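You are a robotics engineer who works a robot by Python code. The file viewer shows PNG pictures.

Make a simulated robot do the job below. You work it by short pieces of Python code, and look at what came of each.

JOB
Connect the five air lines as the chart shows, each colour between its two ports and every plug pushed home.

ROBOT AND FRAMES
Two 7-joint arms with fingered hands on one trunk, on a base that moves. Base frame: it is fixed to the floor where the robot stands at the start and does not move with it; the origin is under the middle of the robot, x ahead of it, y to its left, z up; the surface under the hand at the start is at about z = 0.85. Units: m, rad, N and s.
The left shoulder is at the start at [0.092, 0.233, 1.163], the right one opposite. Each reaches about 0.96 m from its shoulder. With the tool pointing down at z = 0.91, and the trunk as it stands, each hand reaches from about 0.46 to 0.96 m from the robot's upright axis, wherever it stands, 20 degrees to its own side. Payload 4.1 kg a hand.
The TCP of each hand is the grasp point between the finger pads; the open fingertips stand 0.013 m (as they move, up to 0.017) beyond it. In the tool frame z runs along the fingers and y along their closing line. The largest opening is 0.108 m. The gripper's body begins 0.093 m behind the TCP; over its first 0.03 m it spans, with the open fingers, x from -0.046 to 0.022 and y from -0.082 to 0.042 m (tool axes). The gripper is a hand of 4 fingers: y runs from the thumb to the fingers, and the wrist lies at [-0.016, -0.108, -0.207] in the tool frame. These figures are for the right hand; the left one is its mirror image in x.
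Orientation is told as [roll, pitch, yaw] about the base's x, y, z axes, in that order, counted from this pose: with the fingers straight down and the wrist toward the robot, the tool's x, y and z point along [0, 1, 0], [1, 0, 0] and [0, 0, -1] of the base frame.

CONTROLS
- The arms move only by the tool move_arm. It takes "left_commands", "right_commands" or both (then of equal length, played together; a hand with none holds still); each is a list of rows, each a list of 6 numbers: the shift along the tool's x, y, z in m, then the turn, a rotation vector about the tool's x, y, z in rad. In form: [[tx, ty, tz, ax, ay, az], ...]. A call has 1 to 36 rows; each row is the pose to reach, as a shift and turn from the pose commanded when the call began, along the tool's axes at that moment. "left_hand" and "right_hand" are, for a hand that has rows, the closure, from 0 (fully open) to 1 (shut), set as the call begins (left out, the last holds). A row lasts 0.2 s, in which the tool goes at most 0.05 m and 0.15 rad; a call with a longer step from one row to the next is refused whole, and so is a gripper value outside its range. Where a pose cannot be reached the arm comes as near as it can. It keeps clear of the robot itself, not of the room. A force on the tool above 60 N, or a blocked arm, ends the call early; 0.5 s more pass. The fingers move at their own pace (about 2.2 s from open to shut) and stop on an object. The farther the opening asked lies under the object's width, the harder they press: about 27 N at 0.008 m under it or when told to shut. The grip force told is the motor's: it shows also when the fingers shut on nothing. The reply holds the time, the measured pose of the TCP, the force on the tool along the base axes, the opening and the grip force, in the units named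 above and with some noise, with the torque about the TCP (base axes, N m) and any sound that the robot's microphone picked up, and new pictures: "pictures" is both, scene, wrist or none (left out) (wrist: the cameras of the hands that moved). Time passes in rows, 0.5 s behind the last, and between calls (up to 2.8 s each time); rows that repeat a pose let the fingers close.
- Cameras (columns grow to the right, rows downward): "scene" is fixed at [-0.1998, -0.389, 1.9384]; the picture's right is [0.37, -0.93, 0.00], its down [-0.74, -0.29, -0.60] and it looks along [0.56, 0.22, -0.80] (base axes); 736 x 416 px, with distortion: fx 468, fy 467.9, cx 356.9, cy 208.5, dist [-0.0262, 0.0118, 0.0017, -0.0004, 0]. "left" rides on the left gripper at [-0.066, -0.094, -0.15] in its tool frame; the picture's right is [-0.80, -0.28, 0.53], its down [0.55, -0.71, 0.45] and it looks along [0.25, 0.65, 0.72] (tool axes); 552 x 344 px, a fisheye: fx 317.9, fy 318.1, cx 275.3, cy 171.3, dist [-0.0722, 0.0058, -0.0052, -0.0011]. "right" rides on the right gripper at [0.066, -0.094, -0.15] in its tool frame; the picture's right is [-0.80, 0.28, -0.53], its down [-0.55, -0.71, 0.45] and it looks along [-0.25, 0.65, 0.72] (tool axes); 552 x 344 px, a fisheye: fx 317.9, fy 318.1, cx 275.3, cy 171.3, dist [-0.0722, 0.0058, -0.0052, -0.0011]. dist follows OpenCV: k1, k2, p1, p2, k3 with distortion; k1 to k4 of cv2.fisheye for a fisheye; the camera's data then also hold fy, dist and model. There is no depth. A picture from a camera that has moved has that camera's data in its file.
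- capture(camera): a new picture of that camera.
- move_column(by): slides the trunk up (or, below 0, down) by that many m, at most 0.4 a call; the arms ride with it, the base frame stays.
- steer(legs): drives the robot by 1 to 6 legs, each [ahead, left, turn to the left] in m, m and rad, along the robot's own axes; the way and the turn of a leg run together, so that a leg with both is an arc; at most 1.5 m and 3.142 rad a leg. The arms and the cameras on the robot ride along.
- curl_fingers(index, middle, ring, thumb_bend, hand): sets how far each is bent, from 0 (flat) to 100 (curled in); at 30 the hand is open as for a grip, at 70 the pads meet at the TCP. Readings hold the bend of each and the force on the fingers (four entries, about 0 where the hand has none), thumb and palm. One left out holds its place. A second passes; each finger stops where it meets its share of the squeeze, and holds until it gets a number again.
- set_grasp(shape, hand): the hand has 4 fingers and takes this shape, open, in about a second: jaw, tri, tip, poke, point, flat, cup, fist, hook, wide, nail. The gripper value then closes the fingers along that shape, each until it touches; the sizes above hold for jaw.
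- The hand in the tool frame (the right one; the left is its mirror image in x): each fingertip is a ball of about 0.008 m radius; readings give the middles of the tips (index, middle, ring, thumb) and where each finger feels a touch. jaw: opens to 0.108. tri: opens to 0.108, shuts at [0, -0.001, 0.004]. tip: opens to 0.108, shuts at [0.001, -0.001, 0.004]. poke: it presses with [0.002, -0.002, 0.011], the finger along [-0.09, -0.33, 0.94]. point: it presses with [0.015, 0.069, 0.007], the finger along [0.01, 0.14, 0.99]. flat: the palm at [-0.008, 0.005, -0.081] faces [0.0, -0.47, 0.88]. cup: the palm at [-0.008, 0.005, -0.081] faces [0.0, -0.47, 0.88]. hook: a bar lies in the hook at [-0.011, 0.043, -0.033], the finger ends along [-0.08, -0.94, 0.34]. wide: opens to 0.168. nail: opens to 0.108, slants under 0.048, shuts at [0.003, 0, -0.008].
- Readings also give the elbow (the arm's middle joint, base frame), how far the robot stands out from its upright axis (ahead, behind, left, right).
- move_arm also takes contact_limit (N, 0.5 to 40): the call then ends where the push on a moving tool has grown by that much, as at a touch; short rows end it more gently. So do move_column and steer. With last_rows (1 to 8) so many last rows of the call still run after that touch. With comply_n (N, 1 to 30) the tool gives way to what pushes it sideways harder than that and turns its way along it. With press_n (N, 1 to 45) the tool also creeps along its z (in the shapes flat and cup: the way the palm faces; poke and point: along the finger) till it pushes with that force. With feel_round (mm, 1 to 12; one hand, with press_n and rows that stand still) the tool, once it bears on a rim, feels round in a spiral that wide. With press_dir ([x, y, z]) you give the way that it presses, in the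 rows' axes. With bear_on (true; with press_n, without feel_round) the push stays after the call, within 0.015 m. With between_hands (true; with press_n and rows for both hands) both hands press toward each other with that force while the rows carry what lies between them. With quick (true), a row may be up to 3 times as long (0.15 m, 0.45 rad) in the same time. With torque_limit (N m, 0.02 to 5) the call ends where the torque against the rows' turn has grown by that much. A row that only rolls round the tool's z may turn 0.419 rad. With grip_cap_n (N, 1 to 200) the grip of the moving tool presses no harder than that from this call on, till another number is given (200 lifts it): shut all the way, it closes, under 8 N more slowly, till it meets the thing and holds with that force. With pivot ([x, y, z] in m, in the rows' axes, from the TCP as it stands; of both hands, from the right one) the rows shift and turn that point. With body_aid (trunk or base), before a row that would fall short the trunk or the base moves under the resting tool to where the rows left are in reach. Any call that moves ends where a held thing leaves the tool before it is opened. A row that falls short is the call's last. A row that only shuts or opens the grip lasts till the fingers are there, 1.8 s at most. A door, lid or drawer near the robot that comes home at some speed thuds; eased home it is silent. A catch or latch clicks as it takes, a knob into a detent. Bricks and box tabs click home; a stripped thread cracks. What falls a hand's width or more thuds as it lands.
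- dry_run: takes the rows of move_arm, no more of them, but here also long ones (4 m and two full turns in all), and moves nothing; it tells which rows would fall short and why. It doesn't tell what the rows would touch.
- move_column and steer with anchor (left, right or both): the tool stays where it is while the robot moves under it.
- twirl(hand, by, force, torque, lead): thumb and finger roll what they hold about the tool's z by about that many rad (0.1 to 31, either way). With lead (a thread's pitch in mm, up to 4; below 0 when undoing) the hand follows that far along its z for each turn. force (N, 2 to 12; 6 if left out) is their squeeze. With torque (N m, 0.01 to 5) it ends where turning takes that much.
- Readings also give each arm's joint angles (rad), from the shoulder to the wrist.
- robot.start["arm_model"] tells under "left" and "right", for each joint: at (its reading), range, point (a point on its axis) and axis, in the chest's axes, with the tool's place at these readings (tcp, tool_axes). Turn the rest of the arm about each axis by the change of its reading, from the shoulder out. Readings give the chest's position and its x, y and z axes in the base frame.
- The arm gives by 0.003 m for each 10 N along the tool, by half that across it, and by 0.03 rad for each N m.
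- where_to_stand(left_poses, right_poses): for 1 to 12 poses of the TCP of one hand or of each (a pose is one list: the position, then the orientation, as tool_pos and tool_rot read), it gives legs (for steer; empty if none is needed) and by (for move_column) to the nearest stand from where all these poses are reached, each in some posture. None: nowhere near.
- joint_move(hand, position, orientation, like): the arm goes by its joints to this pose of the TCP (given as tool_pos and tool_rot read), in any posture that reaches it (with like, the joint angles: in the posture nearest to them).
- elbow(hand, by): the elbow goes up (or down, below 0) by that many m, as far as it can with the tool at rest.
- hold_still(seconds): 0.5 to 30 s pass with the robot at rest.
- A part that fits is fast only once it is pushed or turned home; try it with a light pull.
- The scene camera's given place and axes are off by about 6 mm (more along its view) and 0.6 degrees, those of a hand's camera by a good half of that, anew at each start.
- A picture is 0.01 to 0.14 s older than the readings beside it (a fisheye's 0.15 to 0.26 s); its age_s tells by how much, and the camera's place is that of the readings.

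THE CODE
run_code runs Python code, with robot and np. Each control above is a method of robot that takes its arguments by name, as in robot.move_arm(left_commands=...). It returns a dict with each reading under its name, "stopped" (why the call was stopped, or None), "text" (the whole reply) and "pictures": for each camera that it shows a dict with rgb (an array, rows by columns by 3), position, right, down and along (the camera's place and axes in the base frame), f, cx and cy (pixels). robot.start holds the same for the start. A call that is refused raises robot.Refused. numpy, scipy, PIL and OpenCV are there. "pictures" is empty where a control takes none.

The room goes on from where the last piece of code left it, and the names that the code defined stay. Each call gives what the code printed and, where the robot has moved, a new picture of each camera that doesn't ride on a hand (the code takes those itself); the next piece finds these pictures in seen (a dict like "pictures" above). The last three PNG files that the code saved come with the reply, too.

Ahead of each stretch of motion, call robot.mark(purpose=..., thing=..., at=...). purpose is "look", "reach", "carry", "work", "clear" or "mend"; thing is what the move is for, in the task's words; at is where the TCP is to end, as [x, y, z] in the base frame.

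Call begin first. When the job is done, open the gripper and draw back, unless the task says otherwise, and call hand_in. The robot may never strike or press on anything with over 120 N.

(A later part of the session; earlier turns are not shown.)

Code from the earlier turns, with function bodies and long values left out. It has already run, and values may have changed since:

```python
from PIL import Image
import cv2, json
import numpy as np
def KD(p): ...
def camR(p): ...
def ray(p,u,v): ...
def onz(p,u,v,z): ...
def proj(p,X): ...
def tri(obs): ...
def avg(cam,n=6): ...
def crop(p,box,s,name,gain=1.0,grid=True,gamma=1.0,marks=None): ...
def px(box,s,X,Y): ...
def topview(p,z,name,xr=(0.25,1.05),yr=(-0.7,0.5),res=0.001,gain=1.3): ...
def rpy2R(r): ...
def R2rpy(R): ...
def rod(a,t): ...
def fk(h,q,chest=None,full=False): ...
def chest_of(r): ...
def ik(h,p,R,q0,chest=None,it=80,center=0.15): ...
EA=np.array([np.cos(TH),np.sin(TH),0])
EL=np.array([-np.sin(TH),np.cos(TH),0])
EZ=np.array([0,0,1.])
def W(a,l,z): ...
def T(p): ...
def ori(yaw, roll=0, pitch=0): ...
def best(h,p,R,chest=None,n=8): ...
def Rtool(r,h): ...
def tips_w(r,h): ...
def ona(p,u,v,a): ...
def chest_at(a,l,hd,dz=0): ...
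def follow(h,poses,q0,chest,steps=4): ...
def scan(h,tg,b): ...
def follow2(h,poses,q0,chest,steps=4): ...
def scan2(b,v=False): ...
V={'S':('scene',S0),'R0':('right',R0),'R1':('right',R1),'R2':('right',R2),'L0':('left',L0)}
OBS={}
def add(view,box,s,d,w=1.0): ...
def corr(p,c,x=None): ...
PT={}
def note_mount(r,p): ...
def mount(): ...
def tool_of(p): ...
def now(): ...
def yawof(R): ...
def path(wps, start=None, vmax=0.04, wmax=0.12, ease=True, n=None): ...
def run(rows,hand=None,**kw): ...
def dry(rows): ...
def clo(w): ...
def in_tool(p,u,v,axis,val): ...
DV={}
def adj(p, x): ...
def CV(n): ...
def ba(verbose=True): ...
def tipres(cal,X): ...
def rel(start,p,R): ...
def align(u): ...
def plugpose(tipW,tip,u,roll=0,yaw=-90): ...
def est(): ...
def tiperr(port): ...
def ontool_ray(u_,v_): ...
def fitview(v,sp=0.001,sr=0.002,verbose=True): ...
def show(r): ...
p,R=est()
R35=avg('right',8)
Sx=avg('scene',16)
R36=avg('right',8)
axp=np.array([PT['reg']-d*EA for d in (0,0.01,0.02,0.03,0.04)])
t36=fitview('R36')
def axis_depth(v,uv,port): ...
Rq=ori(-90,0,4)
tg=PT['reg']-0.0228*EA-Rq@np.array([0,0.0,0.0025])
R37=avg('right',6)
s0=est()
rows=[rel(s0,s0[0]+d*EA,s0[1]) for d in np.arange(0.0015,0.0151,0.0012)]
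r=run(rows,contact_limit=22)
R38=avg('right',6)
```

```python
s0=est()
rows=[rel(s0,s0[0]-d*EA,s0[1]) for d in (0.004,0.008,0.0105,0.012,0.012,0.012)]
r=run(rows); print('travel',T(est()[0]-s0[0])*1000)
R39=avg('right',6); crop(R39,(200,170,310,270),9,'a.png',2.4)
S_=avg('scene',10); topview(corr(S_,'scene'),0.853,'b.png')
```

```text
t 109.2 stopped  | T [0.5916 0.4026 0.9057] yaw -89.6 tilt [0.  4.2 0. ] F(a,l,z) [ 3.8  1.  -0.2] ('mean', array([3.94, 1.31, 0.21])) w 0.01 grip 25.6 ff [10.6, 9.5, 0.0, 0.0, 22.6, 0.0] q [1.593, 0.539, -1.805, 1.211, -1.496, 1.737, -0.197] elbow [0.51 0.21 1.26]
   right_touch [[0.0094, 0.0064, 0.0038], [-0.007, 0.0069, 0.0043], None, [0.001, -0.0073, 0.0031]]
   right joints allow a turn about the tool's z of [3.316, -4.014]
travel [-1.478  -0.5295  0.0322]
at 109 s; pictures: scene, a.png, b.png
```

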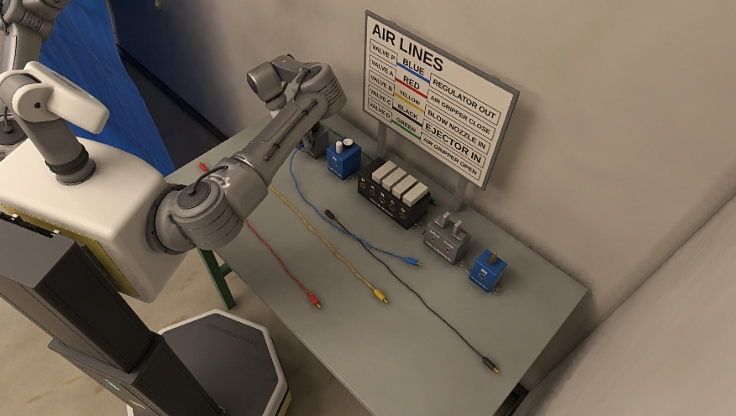

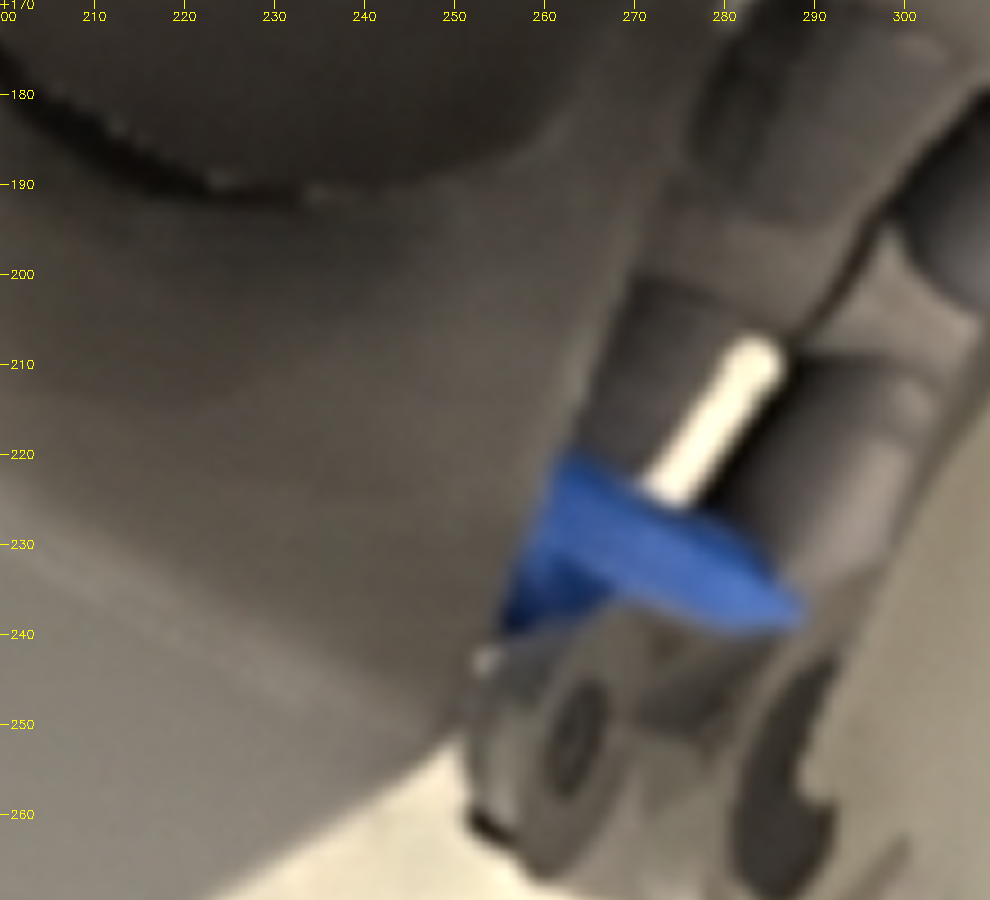

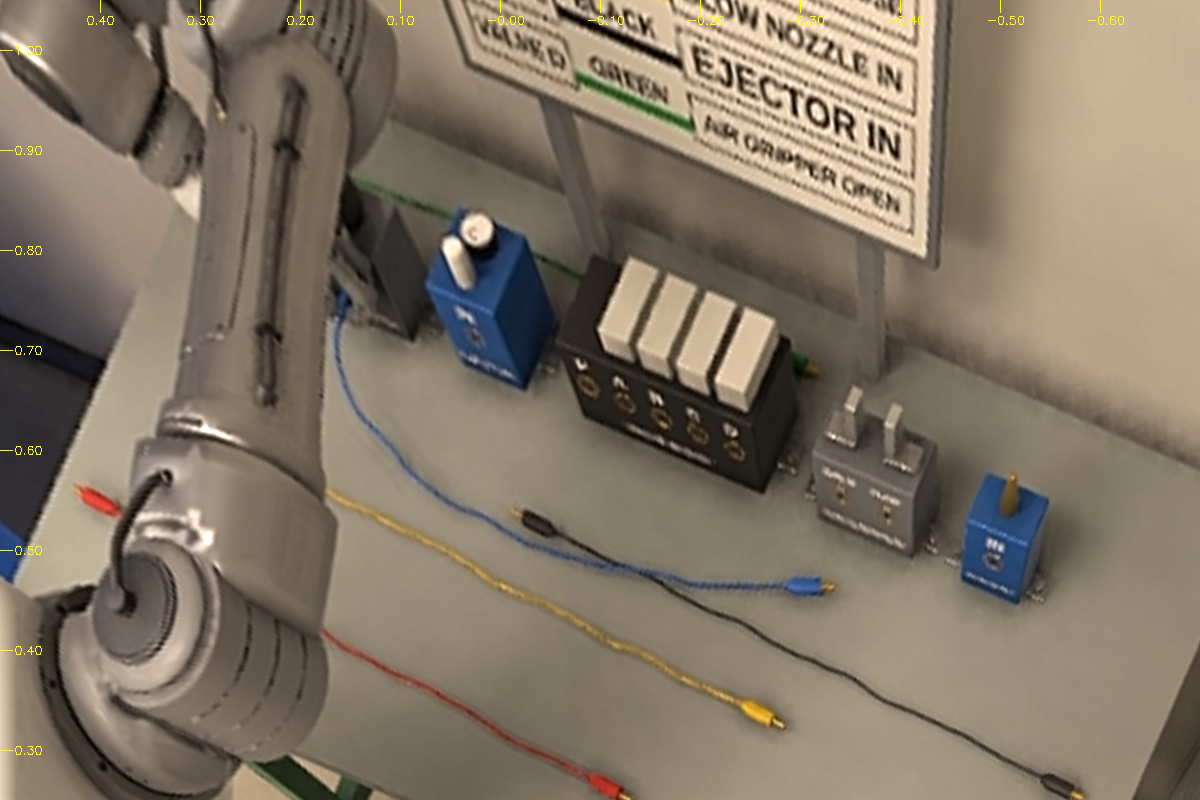

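```python
robot.mark(purpose='clear',thing='blue air line, plug in REGULATOR OUT',at=W(0.575,0.40,0.94).tolist())
s0=est()
r=run([rel(s0,s0[0]+0.0015*EA,s0[1])]*2,clo(0.03))
robot.mark(purpose='reach',thing='black air line, left plug',at=W(0.497,0.186,0.864).tolist())
rows=path([(W(0.578,0.402,0.935),ori(-88,0,4)),(W(0.53,0.32,0.96),ori(-50,0,4)),(W(0.50,0.215,0.905),ori(0,1.5,4))],vmax=0.03); rows+=[rows[-1]]
d=dry(rows)
if 'every row' in d['text']:
    r=run(rows,clo(0.022))
    R40=avg('right',8); V['R40']=('right',R40)
    crop(R40,(0,0,552,344),2.5,'a.png',1.6,marks=proj(CV('R40'),np.array(list(PT.values()))))
    crop(R40,(180,170,380,344),5.5,'b.png',2.2)
```

```text
t 110.1 stopped  | T [0.5916 0.4029 0.9058] yaw -90.0 tilt [-0.1  4.1 -0. ] F(a,l,z) [-0.1  0.9 -0.3]  w 0.0177 grip 0.1 ff [0.1, 0.1, 0.0, 0.1, 0.1, 0.0] q [1.593, 0.538, -1.805, 1.204, -1.494, 1.737, -0.201] elbow [0.51 0.21 1.26]
   right joints allow a turn about the tool's z of [3.316, -4.014]
18 rows; every row is in reach
right fingertips at the last pose, as now bent (base frame): [[0.567, -0.006, 0.901], [0.561, -0.024, 0.899], [0.527, -0.034, 0.97], [0.524, 0.001, 0.902]]
t 114.8 stopped  | T [0.5002 0.2174 0.904 ] yaw 0.1 tilt [2.  3.9 0.1] F(a,l,z) [-0.5  0.6  0.3]  w 0.0224 grip 0.0 ff [0.1, 0.1, 0.1, 0.1, 0.0, 0.0] q [1.686, 1.25, -2.066, 2.375, -2.443, 1.173, -0.929] elbow [ 0.48 -0.04  1.34]
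   right joints allow a turn about the tool's z of [5.061, -1.571]
at 115 s; pictures: scene, a.png, b.png
```

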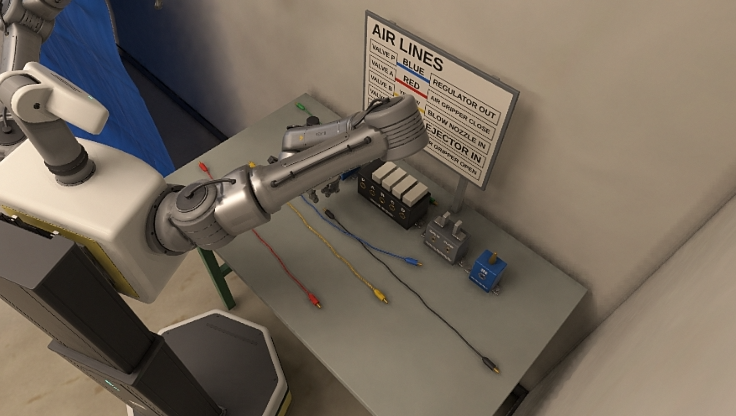

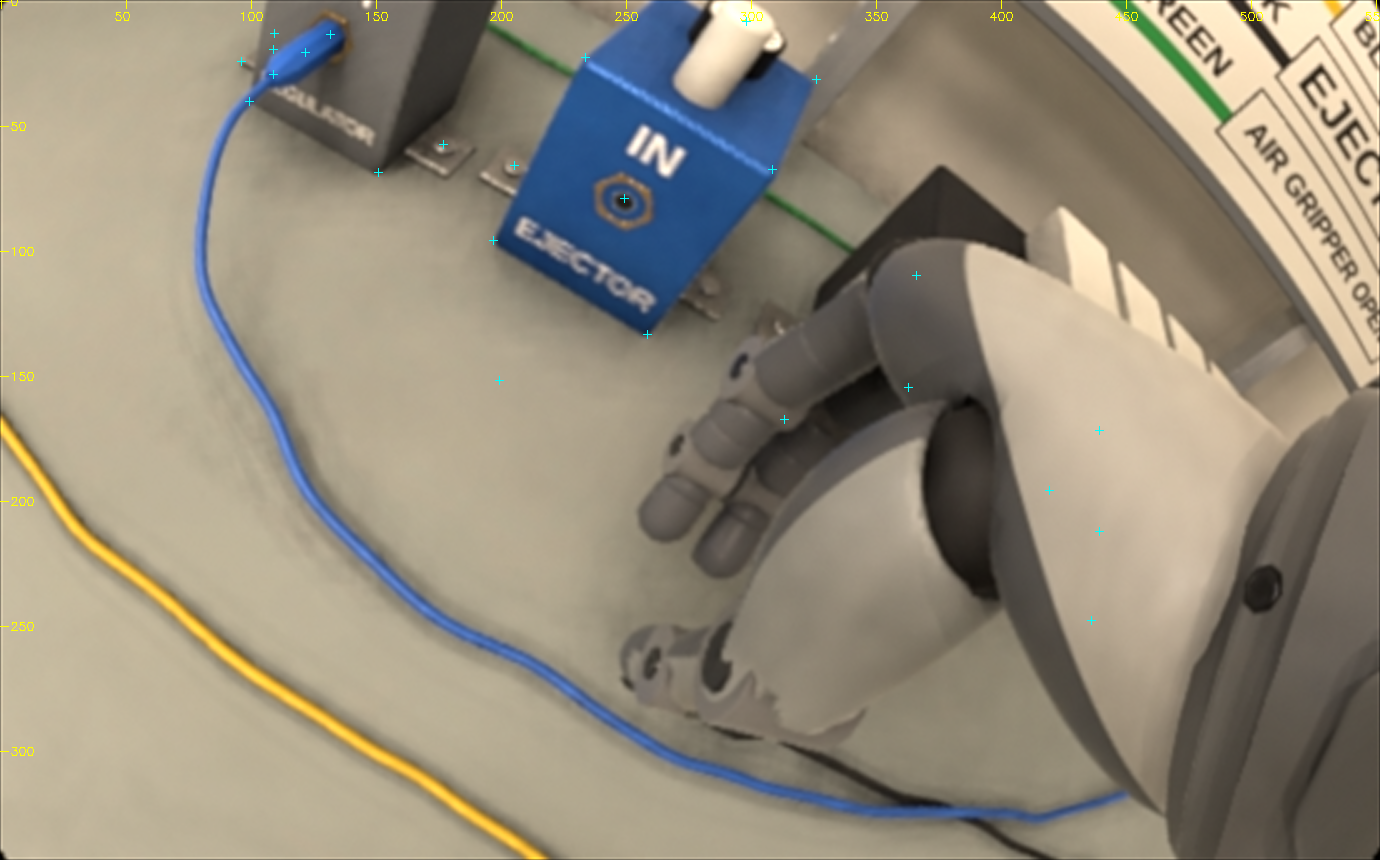

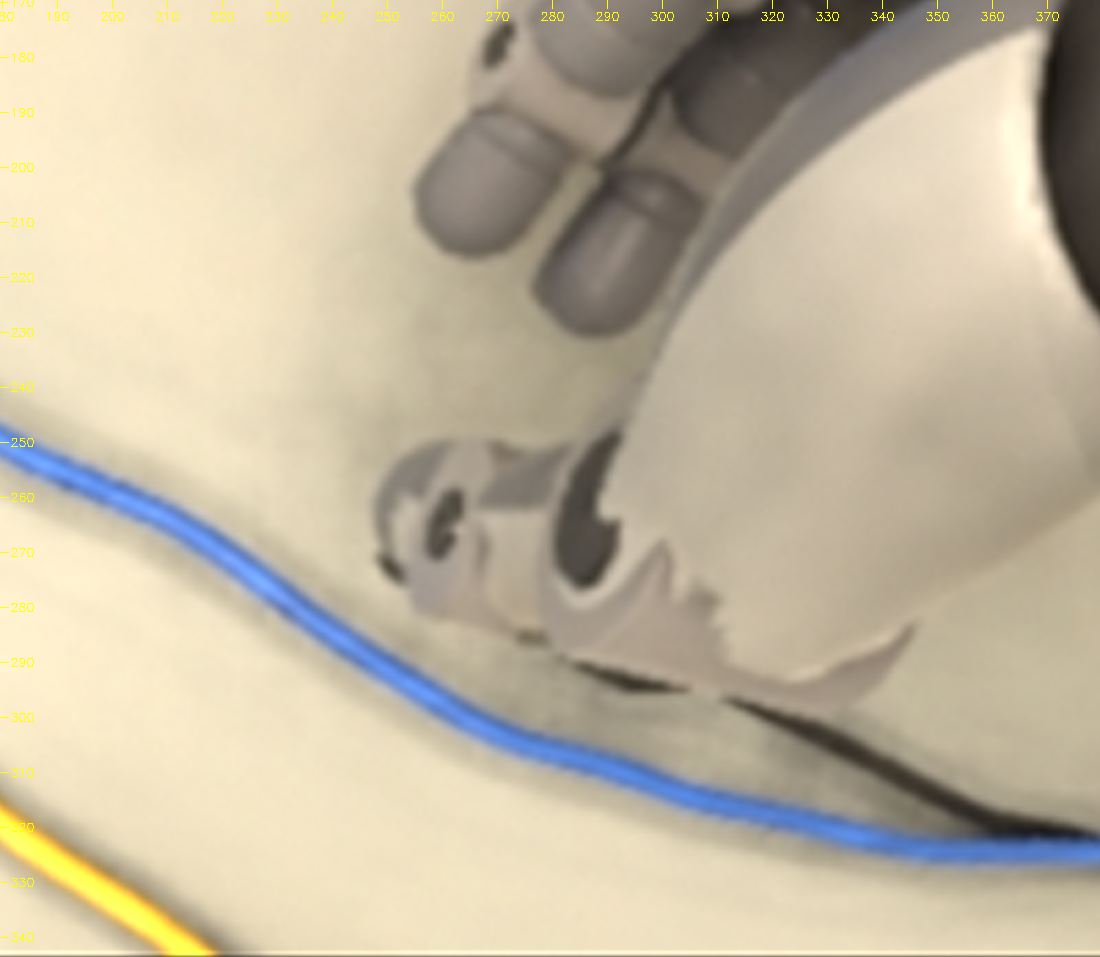

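```python
def tv(p,z,name,ar,lr,res=0.0002,gain=1.6,st=0.01,marks=None):
    As=np.arange(ar[1],ar[0],-res); Ls=np.arange(lr[1],lr[0],-res)
    Lg,Ag=np.meshgrid(Ls,As); pts=Ag.ravel()[:,None]*EA+Lg.ravel()[:,None]*EL+z*EZ
    uv=proj(p,pts).astype(np.float32).reshape(*Ag.shape,2)
    im=cv2.remap(np.asarray(p['rgb'],np.float32),uv[...,0],uv[...,1],cv2.INTER_CUBIC)
    im=np.ascontiguousarray(np.clip(im*gain,0,255).astype(np.uint8))
    for x in np.arange(np.ceil(ar[0]/st)*st,ar[1],st):
        rr=int(round((ar[1]-x)/res)); cv2.line(im,(0,rr),(10,rr),(255,255,0),1); cv2.putText(im,f'{x:.2f}',(12,rr+4),0,0.4,(255,255,0),1)
    for y in np.arange(np.ceil(lr[0]/st)*st,lr[1],st):
        cc=int(round((lr[1]-y)/res)); cv2.line(im,(cc,0),(cc,10),(255,255,0),1); cv2.putText(im,f'{y:.2f}',(cc-14,22),0,0.4,(255,255,0),1)
    if marks is not None:
        for m in marks: cv2.drawMarker(im,(int(round((lr[1]-m[1])/res)),int(round((ar[1]-m[0])/res))),(0,255,255),cv2.MARKER_CROSS,9,1)
    if name: Image.fromarray(im).save(name)
    return im
add('R40',(0,0),2.5,dict(ej=(622,201),eBFL=(492,242),eBFR=(646,335),eTFL=(585,61),eTFR=(773,171),rBFR=(377,173),bolt1=(440,147),bolt2=(511,168)),0.7)
t40=fitview('R40')
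Sx=avg('scene',12)
ims=[tv(CV('R40'),0.8545,None,(0.44,0.53),(0.08,0.30)),tv(CV('R13'),0.8575,None,(0.44,0.53),(0.08,0.30)),tv(corr(Sx,'scene'),0.856,None,(0.44,0.53),(0.08,0.30))]
Image.fromarray(np.vstack(ims)).save('a.png')
for v,uv in (('R3',px((230,230),6,82,590)),('R7',px((0,0),2.5,739,841)),('R8',px((150,60),4,550,1074)),('R13',px((0,0),2.5,778,250))): print(v,T(onz(CV(v),*uv,0.8575)))
```

```text
R40 dv [0.7 0.2 0.5] [-0.0007 -0.0006 -0.0009] rms 0.32
R3 [0.4948 0.2045 0.8575]
R7 [0.4977 0.2022 0.8575]
R8 [0.4951 0.2055 0.8575]
R13 [0.4957 0.2033 0.8575]
at 115 s; pictures: a.png
```

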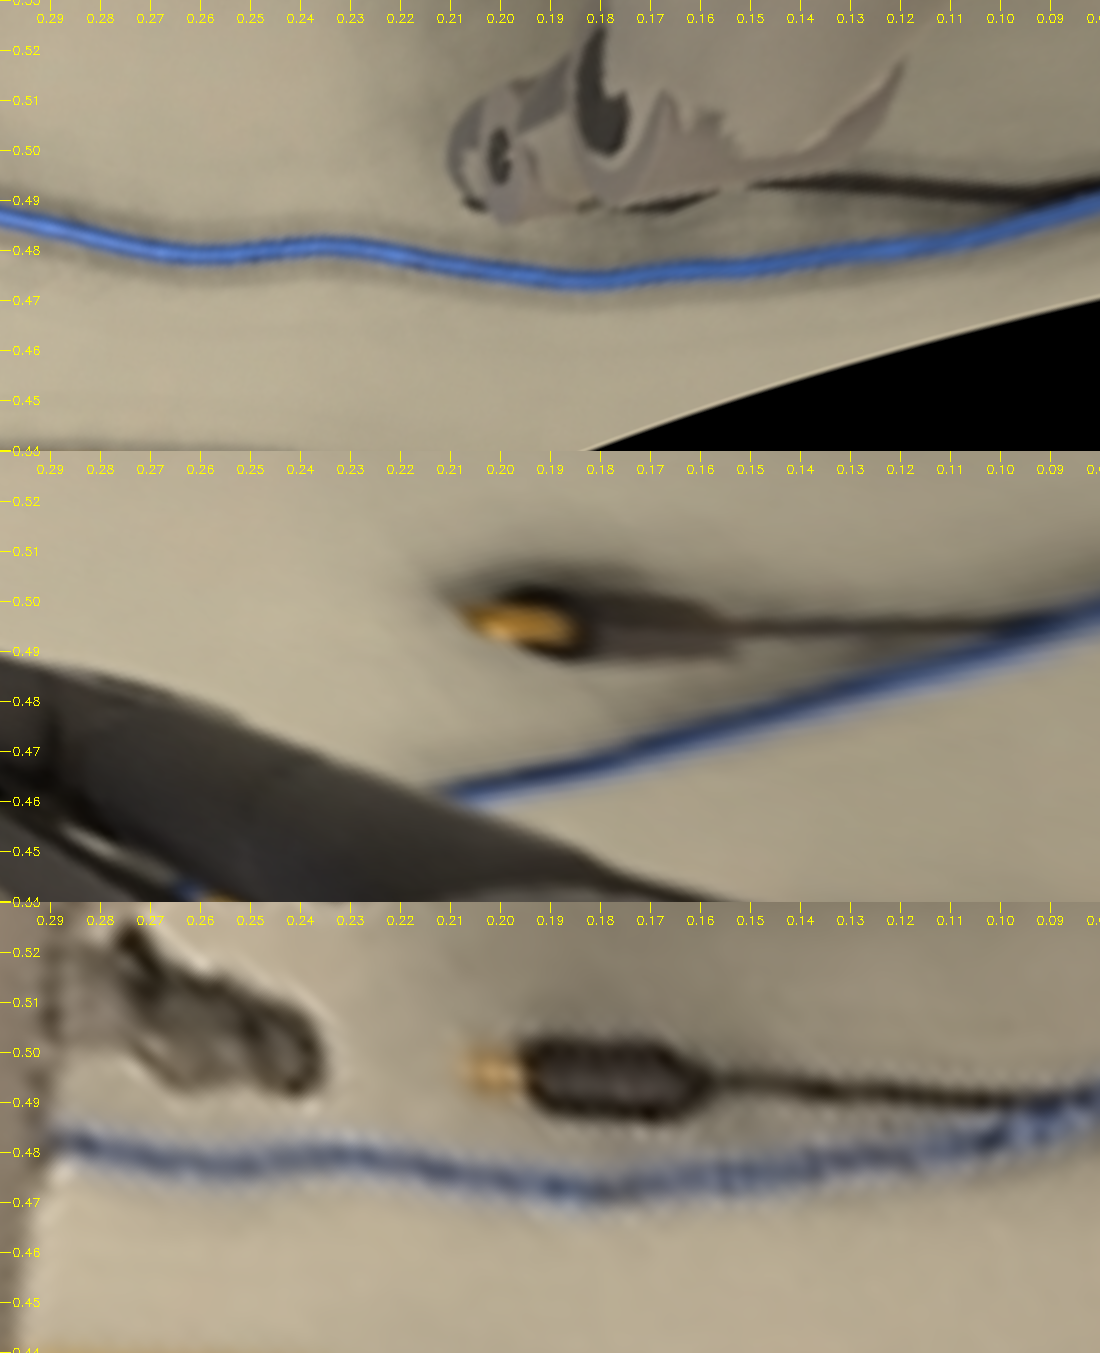

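```python
Rg=ori(-1.7,1.5,4)
rows=path([(W(0.506,0.222,0.885),Rg),(W(0.5075,0.223,0.867),Rg)],start=t40,vmax=0.015)
r=run(rows,clo(0.021),grip_cap_n=18)
s0=est(); dn=(np.array([0,0,-1.])@s0[1]).tolist(); z=s0[0][2]
pts=[(0.5075,0.223),(0.5075,0.223),(0.503,0.221),(0.497,0.216),(0.4948,0.208),(0.4947,0.197),(0.4945,0.186),(0.4943,0.177),(0.4943,0.1735),(0.4943,0.1735)]
rows=[rel(s0,W(a,l,z-0.001),Rg) for a,l in pts]
r=run(rows,press_n=2,press_dir=dn); print(r['right_fingertips'])
R41=avg('right',6); V['R41']=('right',R41); print(T(now()[0]))
crop(R41,(170,150,340,320),6,'a.png',2.4,marks=proj(CV('R41'),np.array(list(PT.values()))))
crop(R41,(0,0,552,344),2.5,'b.png',1.6,marks=proj(CV('R41'),np.array(list(PT.values()))))
```

```text
t 116.1 stopped  | T [0.509  0.2218 0.8684] yaw -1.6 tilt [1.4 4.2 0.1] F(a,l,z) [ 0.   1.2 -0.2]  w 0.0209 grip 0.1 ff [0.0, 0.1, 0.1, 0.0, 0.0, 0.0] q [1.607, 1.168, -2.068, 2.32, -2.515, 1.192, -0.84] elbow [ 0.5  -0.02  1.32]
   right joints allow a turn about the tool's z of [5.236, -1.92]
t 118.6 stopped  | T [0.4925 0.174  0.8628] yaw -1.6 tilt [1.4 4.2 0.1] F(a,l,z) [0.2 0.2 4.3]  w 0.0222 grip 0.2 ff [0.0, 1.9, 0.1, 0.1, 0.0, 0.0] q [1.573, 1.299, -2.121, 2.396, -2.625, 1.173, -0.857] elbow [ 0.48 -0.07  1.32]
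   right_touch [None, [-0.0144, 0.0156, 0.0122], None, None]
   right joints allow a turn about the tool's z of [6.283, -1.745]
[[0.0089, 0.018, 0.0041], [-0.0086, 0.0168, 0.0041], [-0.0276, -0.0079, -0.0601], [-0.0008, -0.0187, 0.0025]]
[0.4935 0.1754 0.8624]
at 119 s; pictures: scene, a.png, b.png
```

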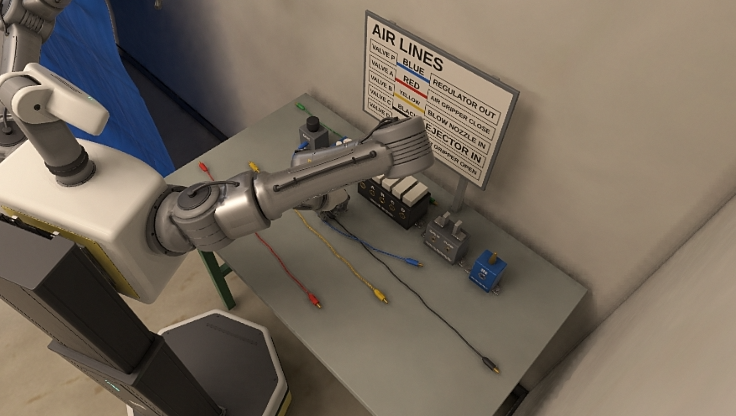

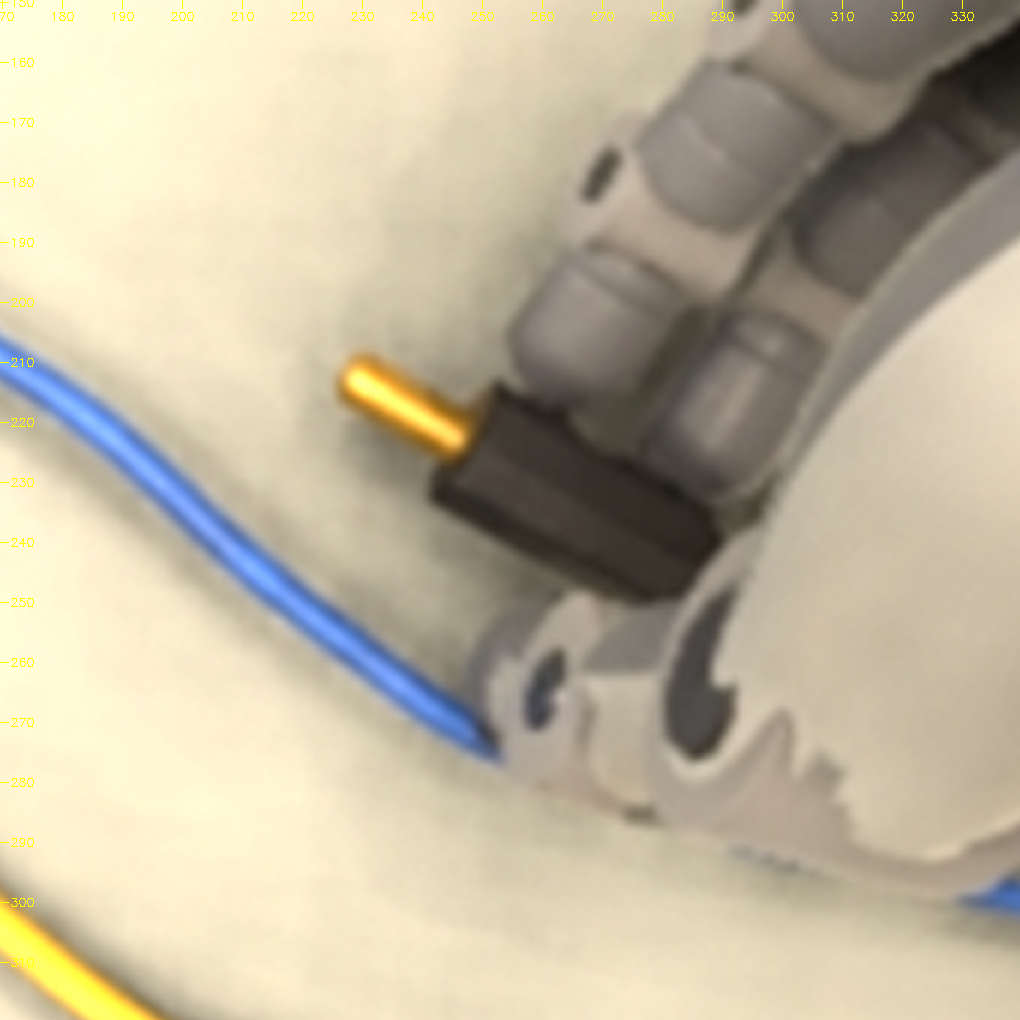

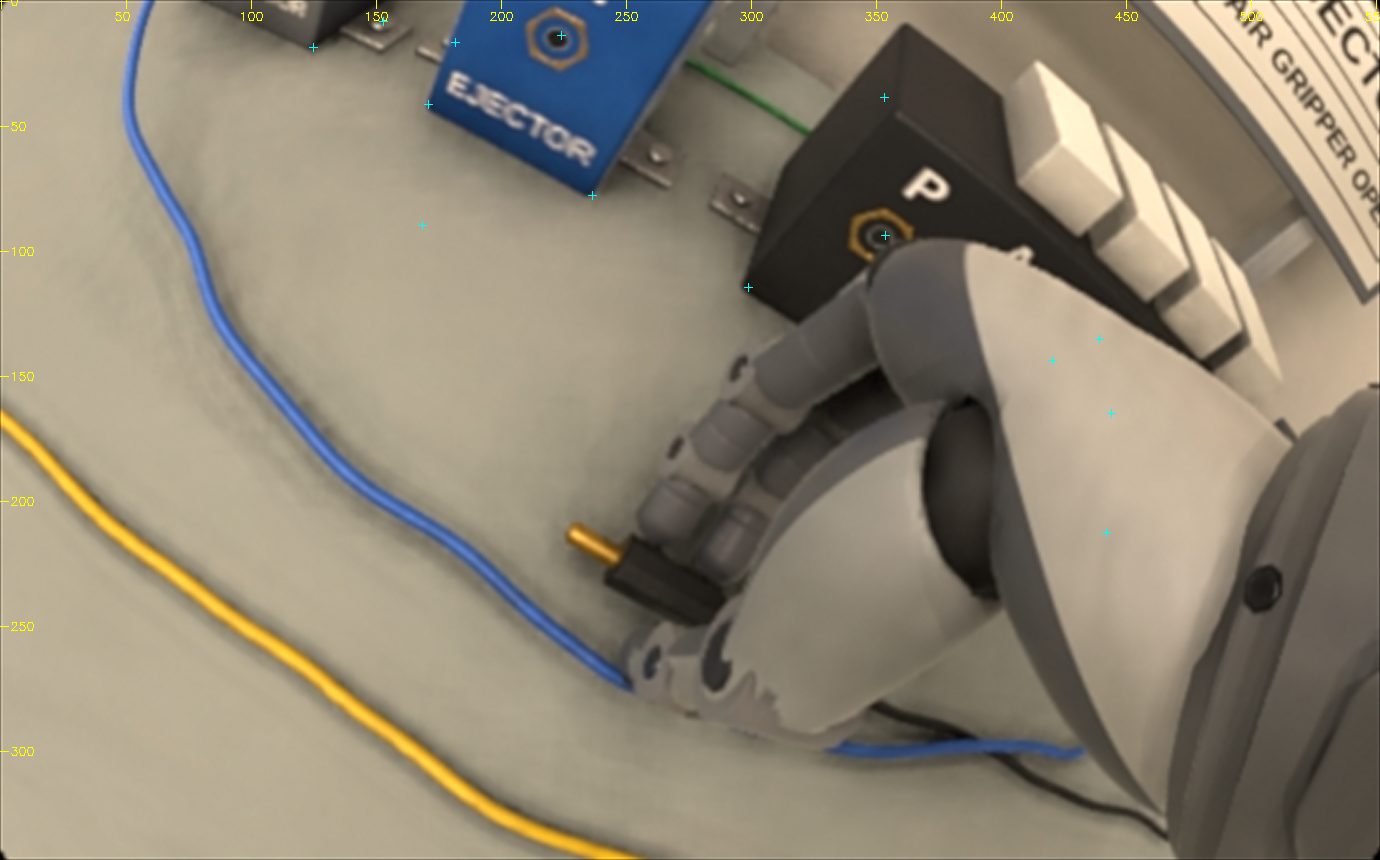

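```python
t41=tool_of(R41); c=corr(R41,'right')
pts=[(onz(c,*px((170,150),6,*XY),0.8575)-t41[0])@t41[1] for XY in [(347,370),(465,442),(497,383),(720,520),(428,493),(630,598)]]; print(pts[:2],[(pts[i]-pts[i+1])/np.linalg.norm(pts[i]-pts[i+1]) for i in (0,2,4)])
dx=pts[0][0]-0.032; dy=pts[0][1]-0.0005+0.001
sh=t41[1]@np.array([dx,dy,0]); sh[2]=0; print(T(sh)*1000)
rw=np.r_[sh@t41[1],0,0,0].tolist()
r=run([rw]*2,press_n=2,press_dir=dn)
r=run([[0]*6]*3,1.0,grip_cap_n=18,press_n=2,press_dir=dn); print(r['right_fingertips'])
R42=avg('right',6); t42=tool_of(R42); print(T(t42[0]))
crop(R42,(200,180,310,270),9,'a.png',2.6)
```

```text
[array([0.03  , 0.0008, 0.0071]), array([0.0159, 0.0003, 0.006 ])] [array([0.9966, 0.0364, 0.0733]), array([0.9962, 0.0483, 0.0729]), array([ 0.9971, -0.0164,  0.0746])]
[ 1.2483 -1.9945  0.    ]
t 119.5 stopped  | T [0.4953 0.1709 0.8633] yaw -1.6 tilt [1.4 4.2 0.1] F(a,l,z) [-0.8  0.3  4. ]  w 0.0208 grip 0.1 ff [0.0, 2.6, 0.1, 0.0, 0.0, 0.0] q [1.574, 1.306, -2.124, 2.395, -2.627, 1.166, -0.864] elbow [ 0.47 -0.07  1.32]
   right_touch [None, [-0.0138, 0.0151, 0.0119], None, None]
   right joints allow a turn about the tool's z of [6.283, -1.571]
t 122.0 stopped  | T [0.4955 0.1706 0.8634] yaw -1.6 tilt [1.4 4.2 0.1] F(a,l,z) [1.5 0.6 2.1] ('mean', array([ 0.99, -0.42,  2.59])) w 0.007 grip 17.7 ff [9.4, 9.1, 0.0, 0.1, 17.8, 0.0] q [1.574, 1.307, -2.124, 2.395, -2.627, 1.166, -0.864] elbow [ 0.47 -0.07  1.32]
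   right_touch [[0.0095, 0.0068, 0.0049], [-0.0094, 0.0078, 0.0057], None, [0.0011, -0.0055, 0.0043]]
   right joints allow a turn about the tool's z of [6.283, -1.571]
[[0.0102, 0.0119, 0.0049], [-0.0099, 0.012, 0.0041], [-0.0266, -0.0049, -0.071], [0.0006, -0.0118, 0.0031]]
[0.4947 0.1733 0.864 ]
at 122 s; pictures: scene, a.png
```

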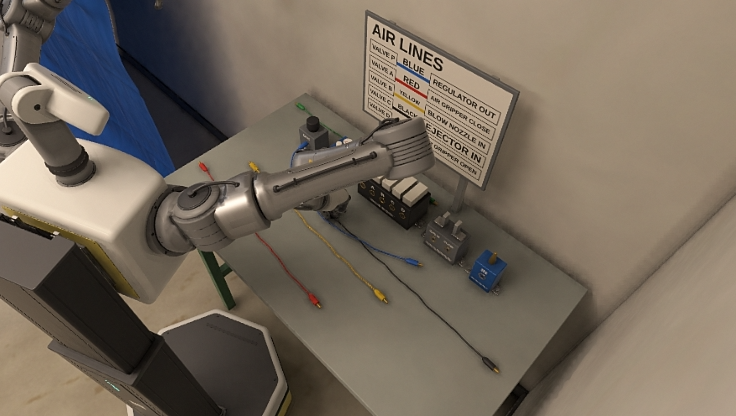

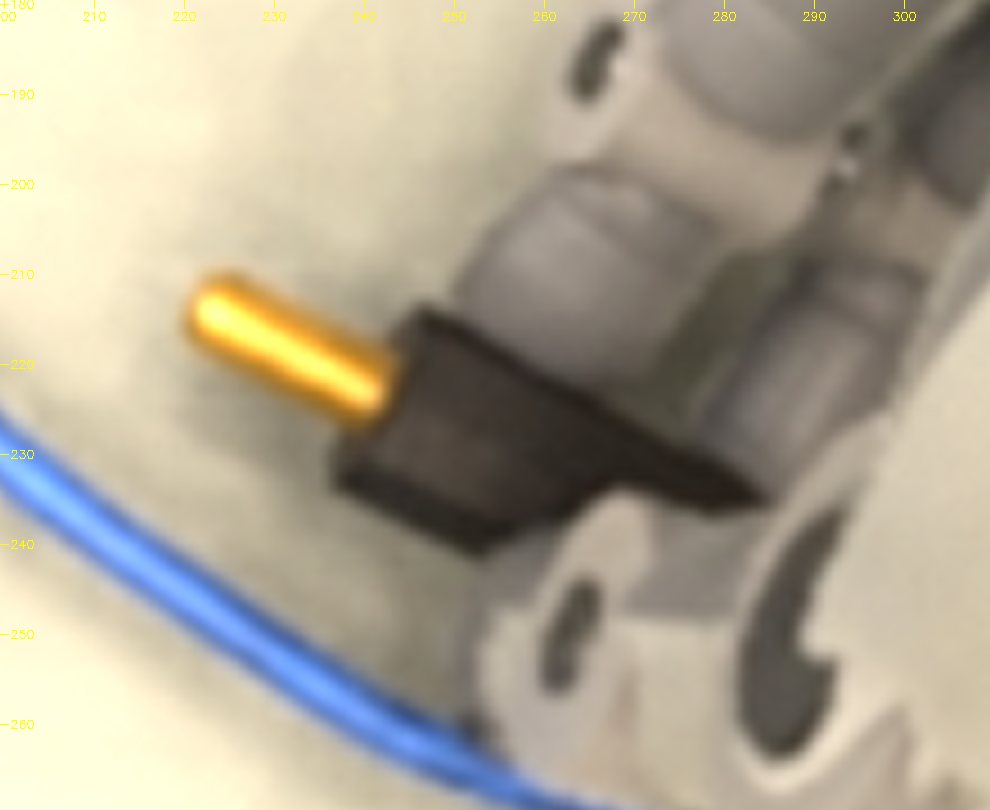

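```python
Bx=((200,180),9); c=corr(R42,'right')
pts=[(onz(c,*px(*Bx,*XY),0.858)-t42[0])@t42[1] for XY in [(197,296),(382,392)]]; print('on table',pts,(pts[0]-pts[1])/np.linalg.norm(pts[0]-pts[1]))
tip=pts[0]+[0,0,0.001]; u=np.array([1,-0.05,0.05])
robot.mark(purpose='carry',thing='black air line, left plug to EJECTOR IN',at=plugpose(PT['ej']+0.014*EA,tip,u)[0].tolist())
s0=est()
tp=plugpose(PT['ej']-0.055*EA,tip,u,yaw=-75)
rows=path([(s0[0]+W(0.002,0,0.014),s0[1]),(W(0.507,0.215,0.905),ori(-25,1,4)),tp],start=s0,vmax=0.018); rows+=[rows[-1]]
d=dry(rows)
if 'every row' in d['text']:
    r=run(rows); print(r['right_fingertips'])
    R43=avg('right',8); V['R43']=('right',R43)
    crop(R43,(200,180,310,270),9,'a.png',2.6)
    crop(R43,(60,60,300,260),4.5,'b.png',2.0,marks=proj(CV('R43'),np.array(list(PT.values()))))
```

```text
on table [array([ 0.0329, -0.0014,  0.0084]), array([ 0.0187, -0.0008,  0.0074])] [ 0.9963 -0.0442  0.0732]
16 rows; every row is in reach
right fingertips at the last pose, as now bent (base frame): [[0.596, 0.02, 0.905], [0.576, 0.024, 0.905], [0.559, 0.044, 0.979], [0.591, 0.045, 0.907]]
t 126.2 stopped  | T [0.5237 0.2706 0.9102] yaw -77.9 tilt [-0.3  2.6 -0. ] F(a,l,z) [-0.1 -0.6  0.1]  w 0.0067 grip 12.3 ff [7.1, 6.7, 0.0, 0.2, 13.3, 0.1] q [1.552, 0.871, -1.792, 1.822, -1.663, 1.705, -0.096] elbow [0.53 0.09 1.28]
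   right_touch [[0.0086, 0.0077, 0.0052], [-0.0067, 0.0081, 0.0036], None, [0.0011, -0.0063, 0.0039]]
   right joints allow a turn about the tool's z of [3.491, -3.142]
[[0.0096, 0.0129, 0.0047], [-0.0087, 0.0128, 0.0038], [-0.0266, -0.0049, -0.071], [0.0006, -0.0118, 0.0031]]
at 126 s; pictures: scene, a.png, b.png
```

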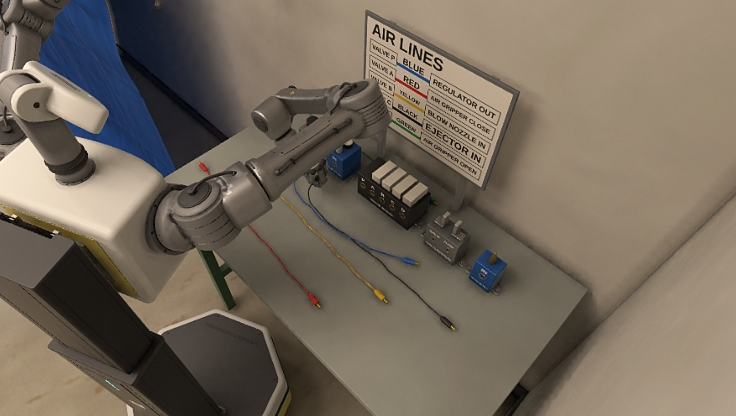

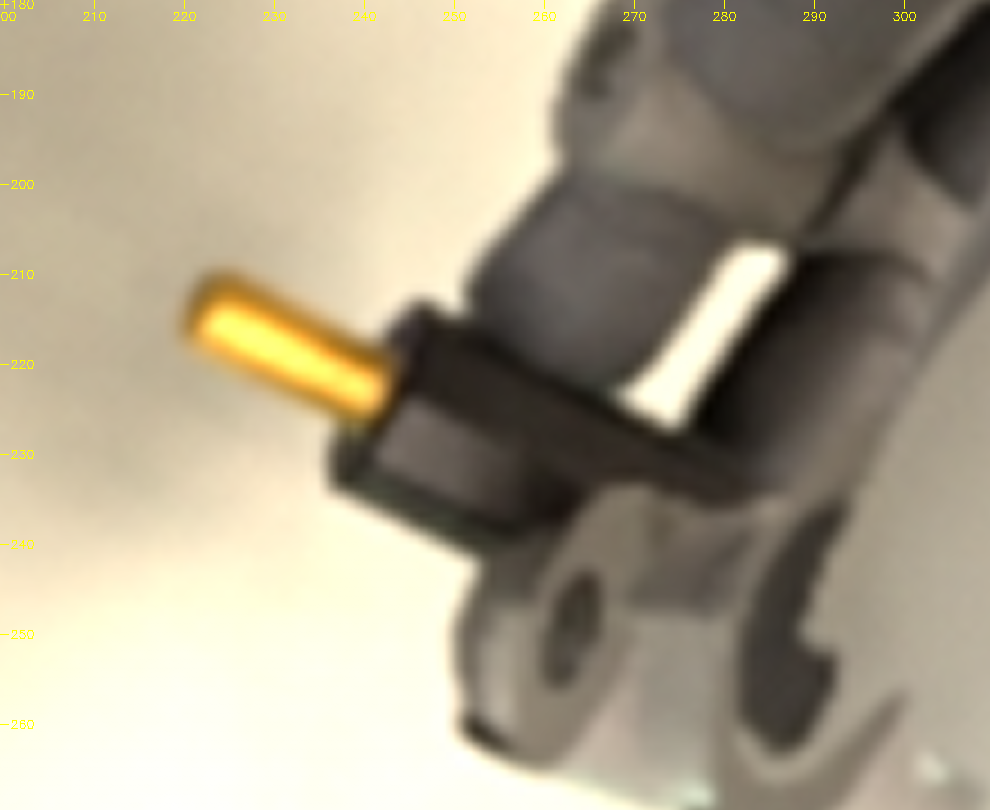

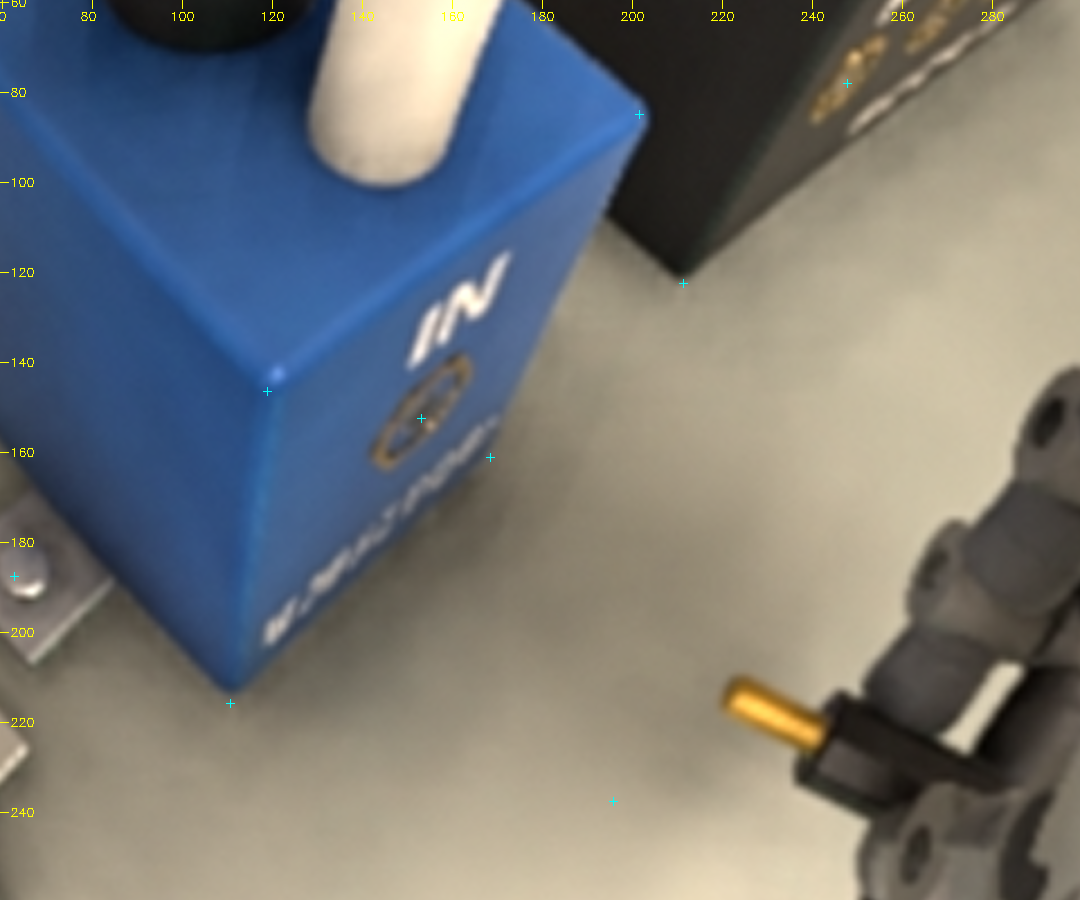

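```python
add('R43',(60,60),4.5,dict(ej=(422,410)),1.2)
add('R43',(60,60),4.5,dict(eBFL=(234,698),eTFR=(652,110),eTFL=(272,380),vBFL=(683,282),P=(847,80),bolt2=(22,572)),0.5)
add('R41',(0,0),2.5,dict(ej=(557,38),P=(881,237),eBFL=(427,106),eBFR=(591,197),vBFL=(741,289),bolt3=(657,155),bolt4=(740,198)),0.7)
OBS.pop(('R0','vTFL'),None); OBS.pop(('S','vTFL'),None)
ba(); print(T(PT['ej']),T(PT['P']))
t43=tool_of(adj(R43,DV['R43']))
P_=[in_tool(R43,*px(*Bx,*XY),2,z) for XY,z in [((195,298),0.0084),((382,393),0.0074)]]; print(P_)
tip=P_[0]; u=np.array([1,-0.055,0.07])
tp=plugpose(PT['ej']-0.011*EA,tip,u); tm=plugpose(PT['ej']-0.028*EA,tip,u)
rows=path([tm,tp],start=t43,vmax=0.013); rows+=[rows[-1]]
r=run(rows); print(tiperr(PT['ej']))
R44=avg('right',8); V['R44']=('right',R44)
crop(R44,(200,180,310,270),9,'a.png',2.6)
crop(R44,(60,130,260,330),5.5,'b.png',2.2,marks=proj(CV('R44'),np.array(list(PT.values()))))
```

```text
right [ 0.001  -0.0013 -0.0063  0.0005 -0.0023  0.0047] sd [0.0005 0.0006 0.0008 0.002  0.0018 0.0016]
{'S': 0.23, 'R0': 0.37, 'R1': 0.3, 'R2': 0.38, 'L0': 0.4, 'R3': 0.27, 'R4': 0.2, 'R7': 0.4, 'R8': 0.29, 'R12': 0.29, 'R13': 0.41, 'R14': 0.19, 'R15': 0.21, 'R16': 0.15, 'R17': 0.19, 'R18': 0.35, 'R24': 0.21, 'R31': 0.32, 'R32': 0.18, 'R33': 0.15, 'R36': 0.19, 'R40': 0.26, 'R41': 0.31, 'R43': 0.19}
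{'R0': [0.0, -0.3, -0.3], 'R1': [-0.2, -0.3, 0.2], 'R2': [-0.2, -0.2, -0.3], 'L0': [-0.1, -0.0, -0.0], 'R3': [0.3, -0.0, 0.5], 'R4': [-0.5, 0.1, 0.0], 'R7': [0.9, 0.7, 0.4], 'R8': [0.6, -0.7, 0.0], 'R12': [-0.7, 0.3, -0.2], 'R13': [-0.2, 0.5, -0.9], 'R14': [-0.8, 0.4, -0.1], 'R15': [-0.1, -0.2, -0.0], 'R16': [-0.0, 1.1, -0.2], 'R17': [0.3, -1.1, -0.0], 'R18': [1.4, 0.1, -0.7], 'R24': [0.2, -0.1, 0.0], 'R31': [0.4, -0.6, 1.3], 'R32': [-0.4, -0.4, -0.1], 'R33': [-1.1, -0.7, 0.3], 'R36': [-0.0, 1.3, -0.6], 'R40': [0.4, 0.1, 0.5], 'R41': [0.2, -0.5, 0.6], 'R43': [-0.3, 0.7, -0.4]}
[0.6118 0.2792 0.9027] [0.6128 0.1605 0.9022]
[array([ 0.0329, -0.0016,  0.0084]), array([ 0.0185, -0.0008,  0.0074])]
t 128.1 stopped  | T [0.5691 0.2791 0.9097] yaw -93.2 tilt [0.5 4.5 0. ] F(a,l,z) [-0.4 -0.3 -0.3]  w 0.0064 grip 18.1 ff [9.1, 7.8, 0.0, 0.1, 17.2, 0.0] q [1.524, 0.855, -1.765, 1.597, -1.578, 1.723, -0.052] elbow [0.53 0.09 1.27]
   right_touch [[0.0092, 0.0083, 0.0047], [-0.0086, 0.0081, 0.0041], None, [0.0, -0.0064, 0.0045]]
   right joints allow a turn about the tool's z of [3.142, -3.491]
[-9.5 -0.1  0.9]
at 128 s; pictures: scene, a.png, b.png
```

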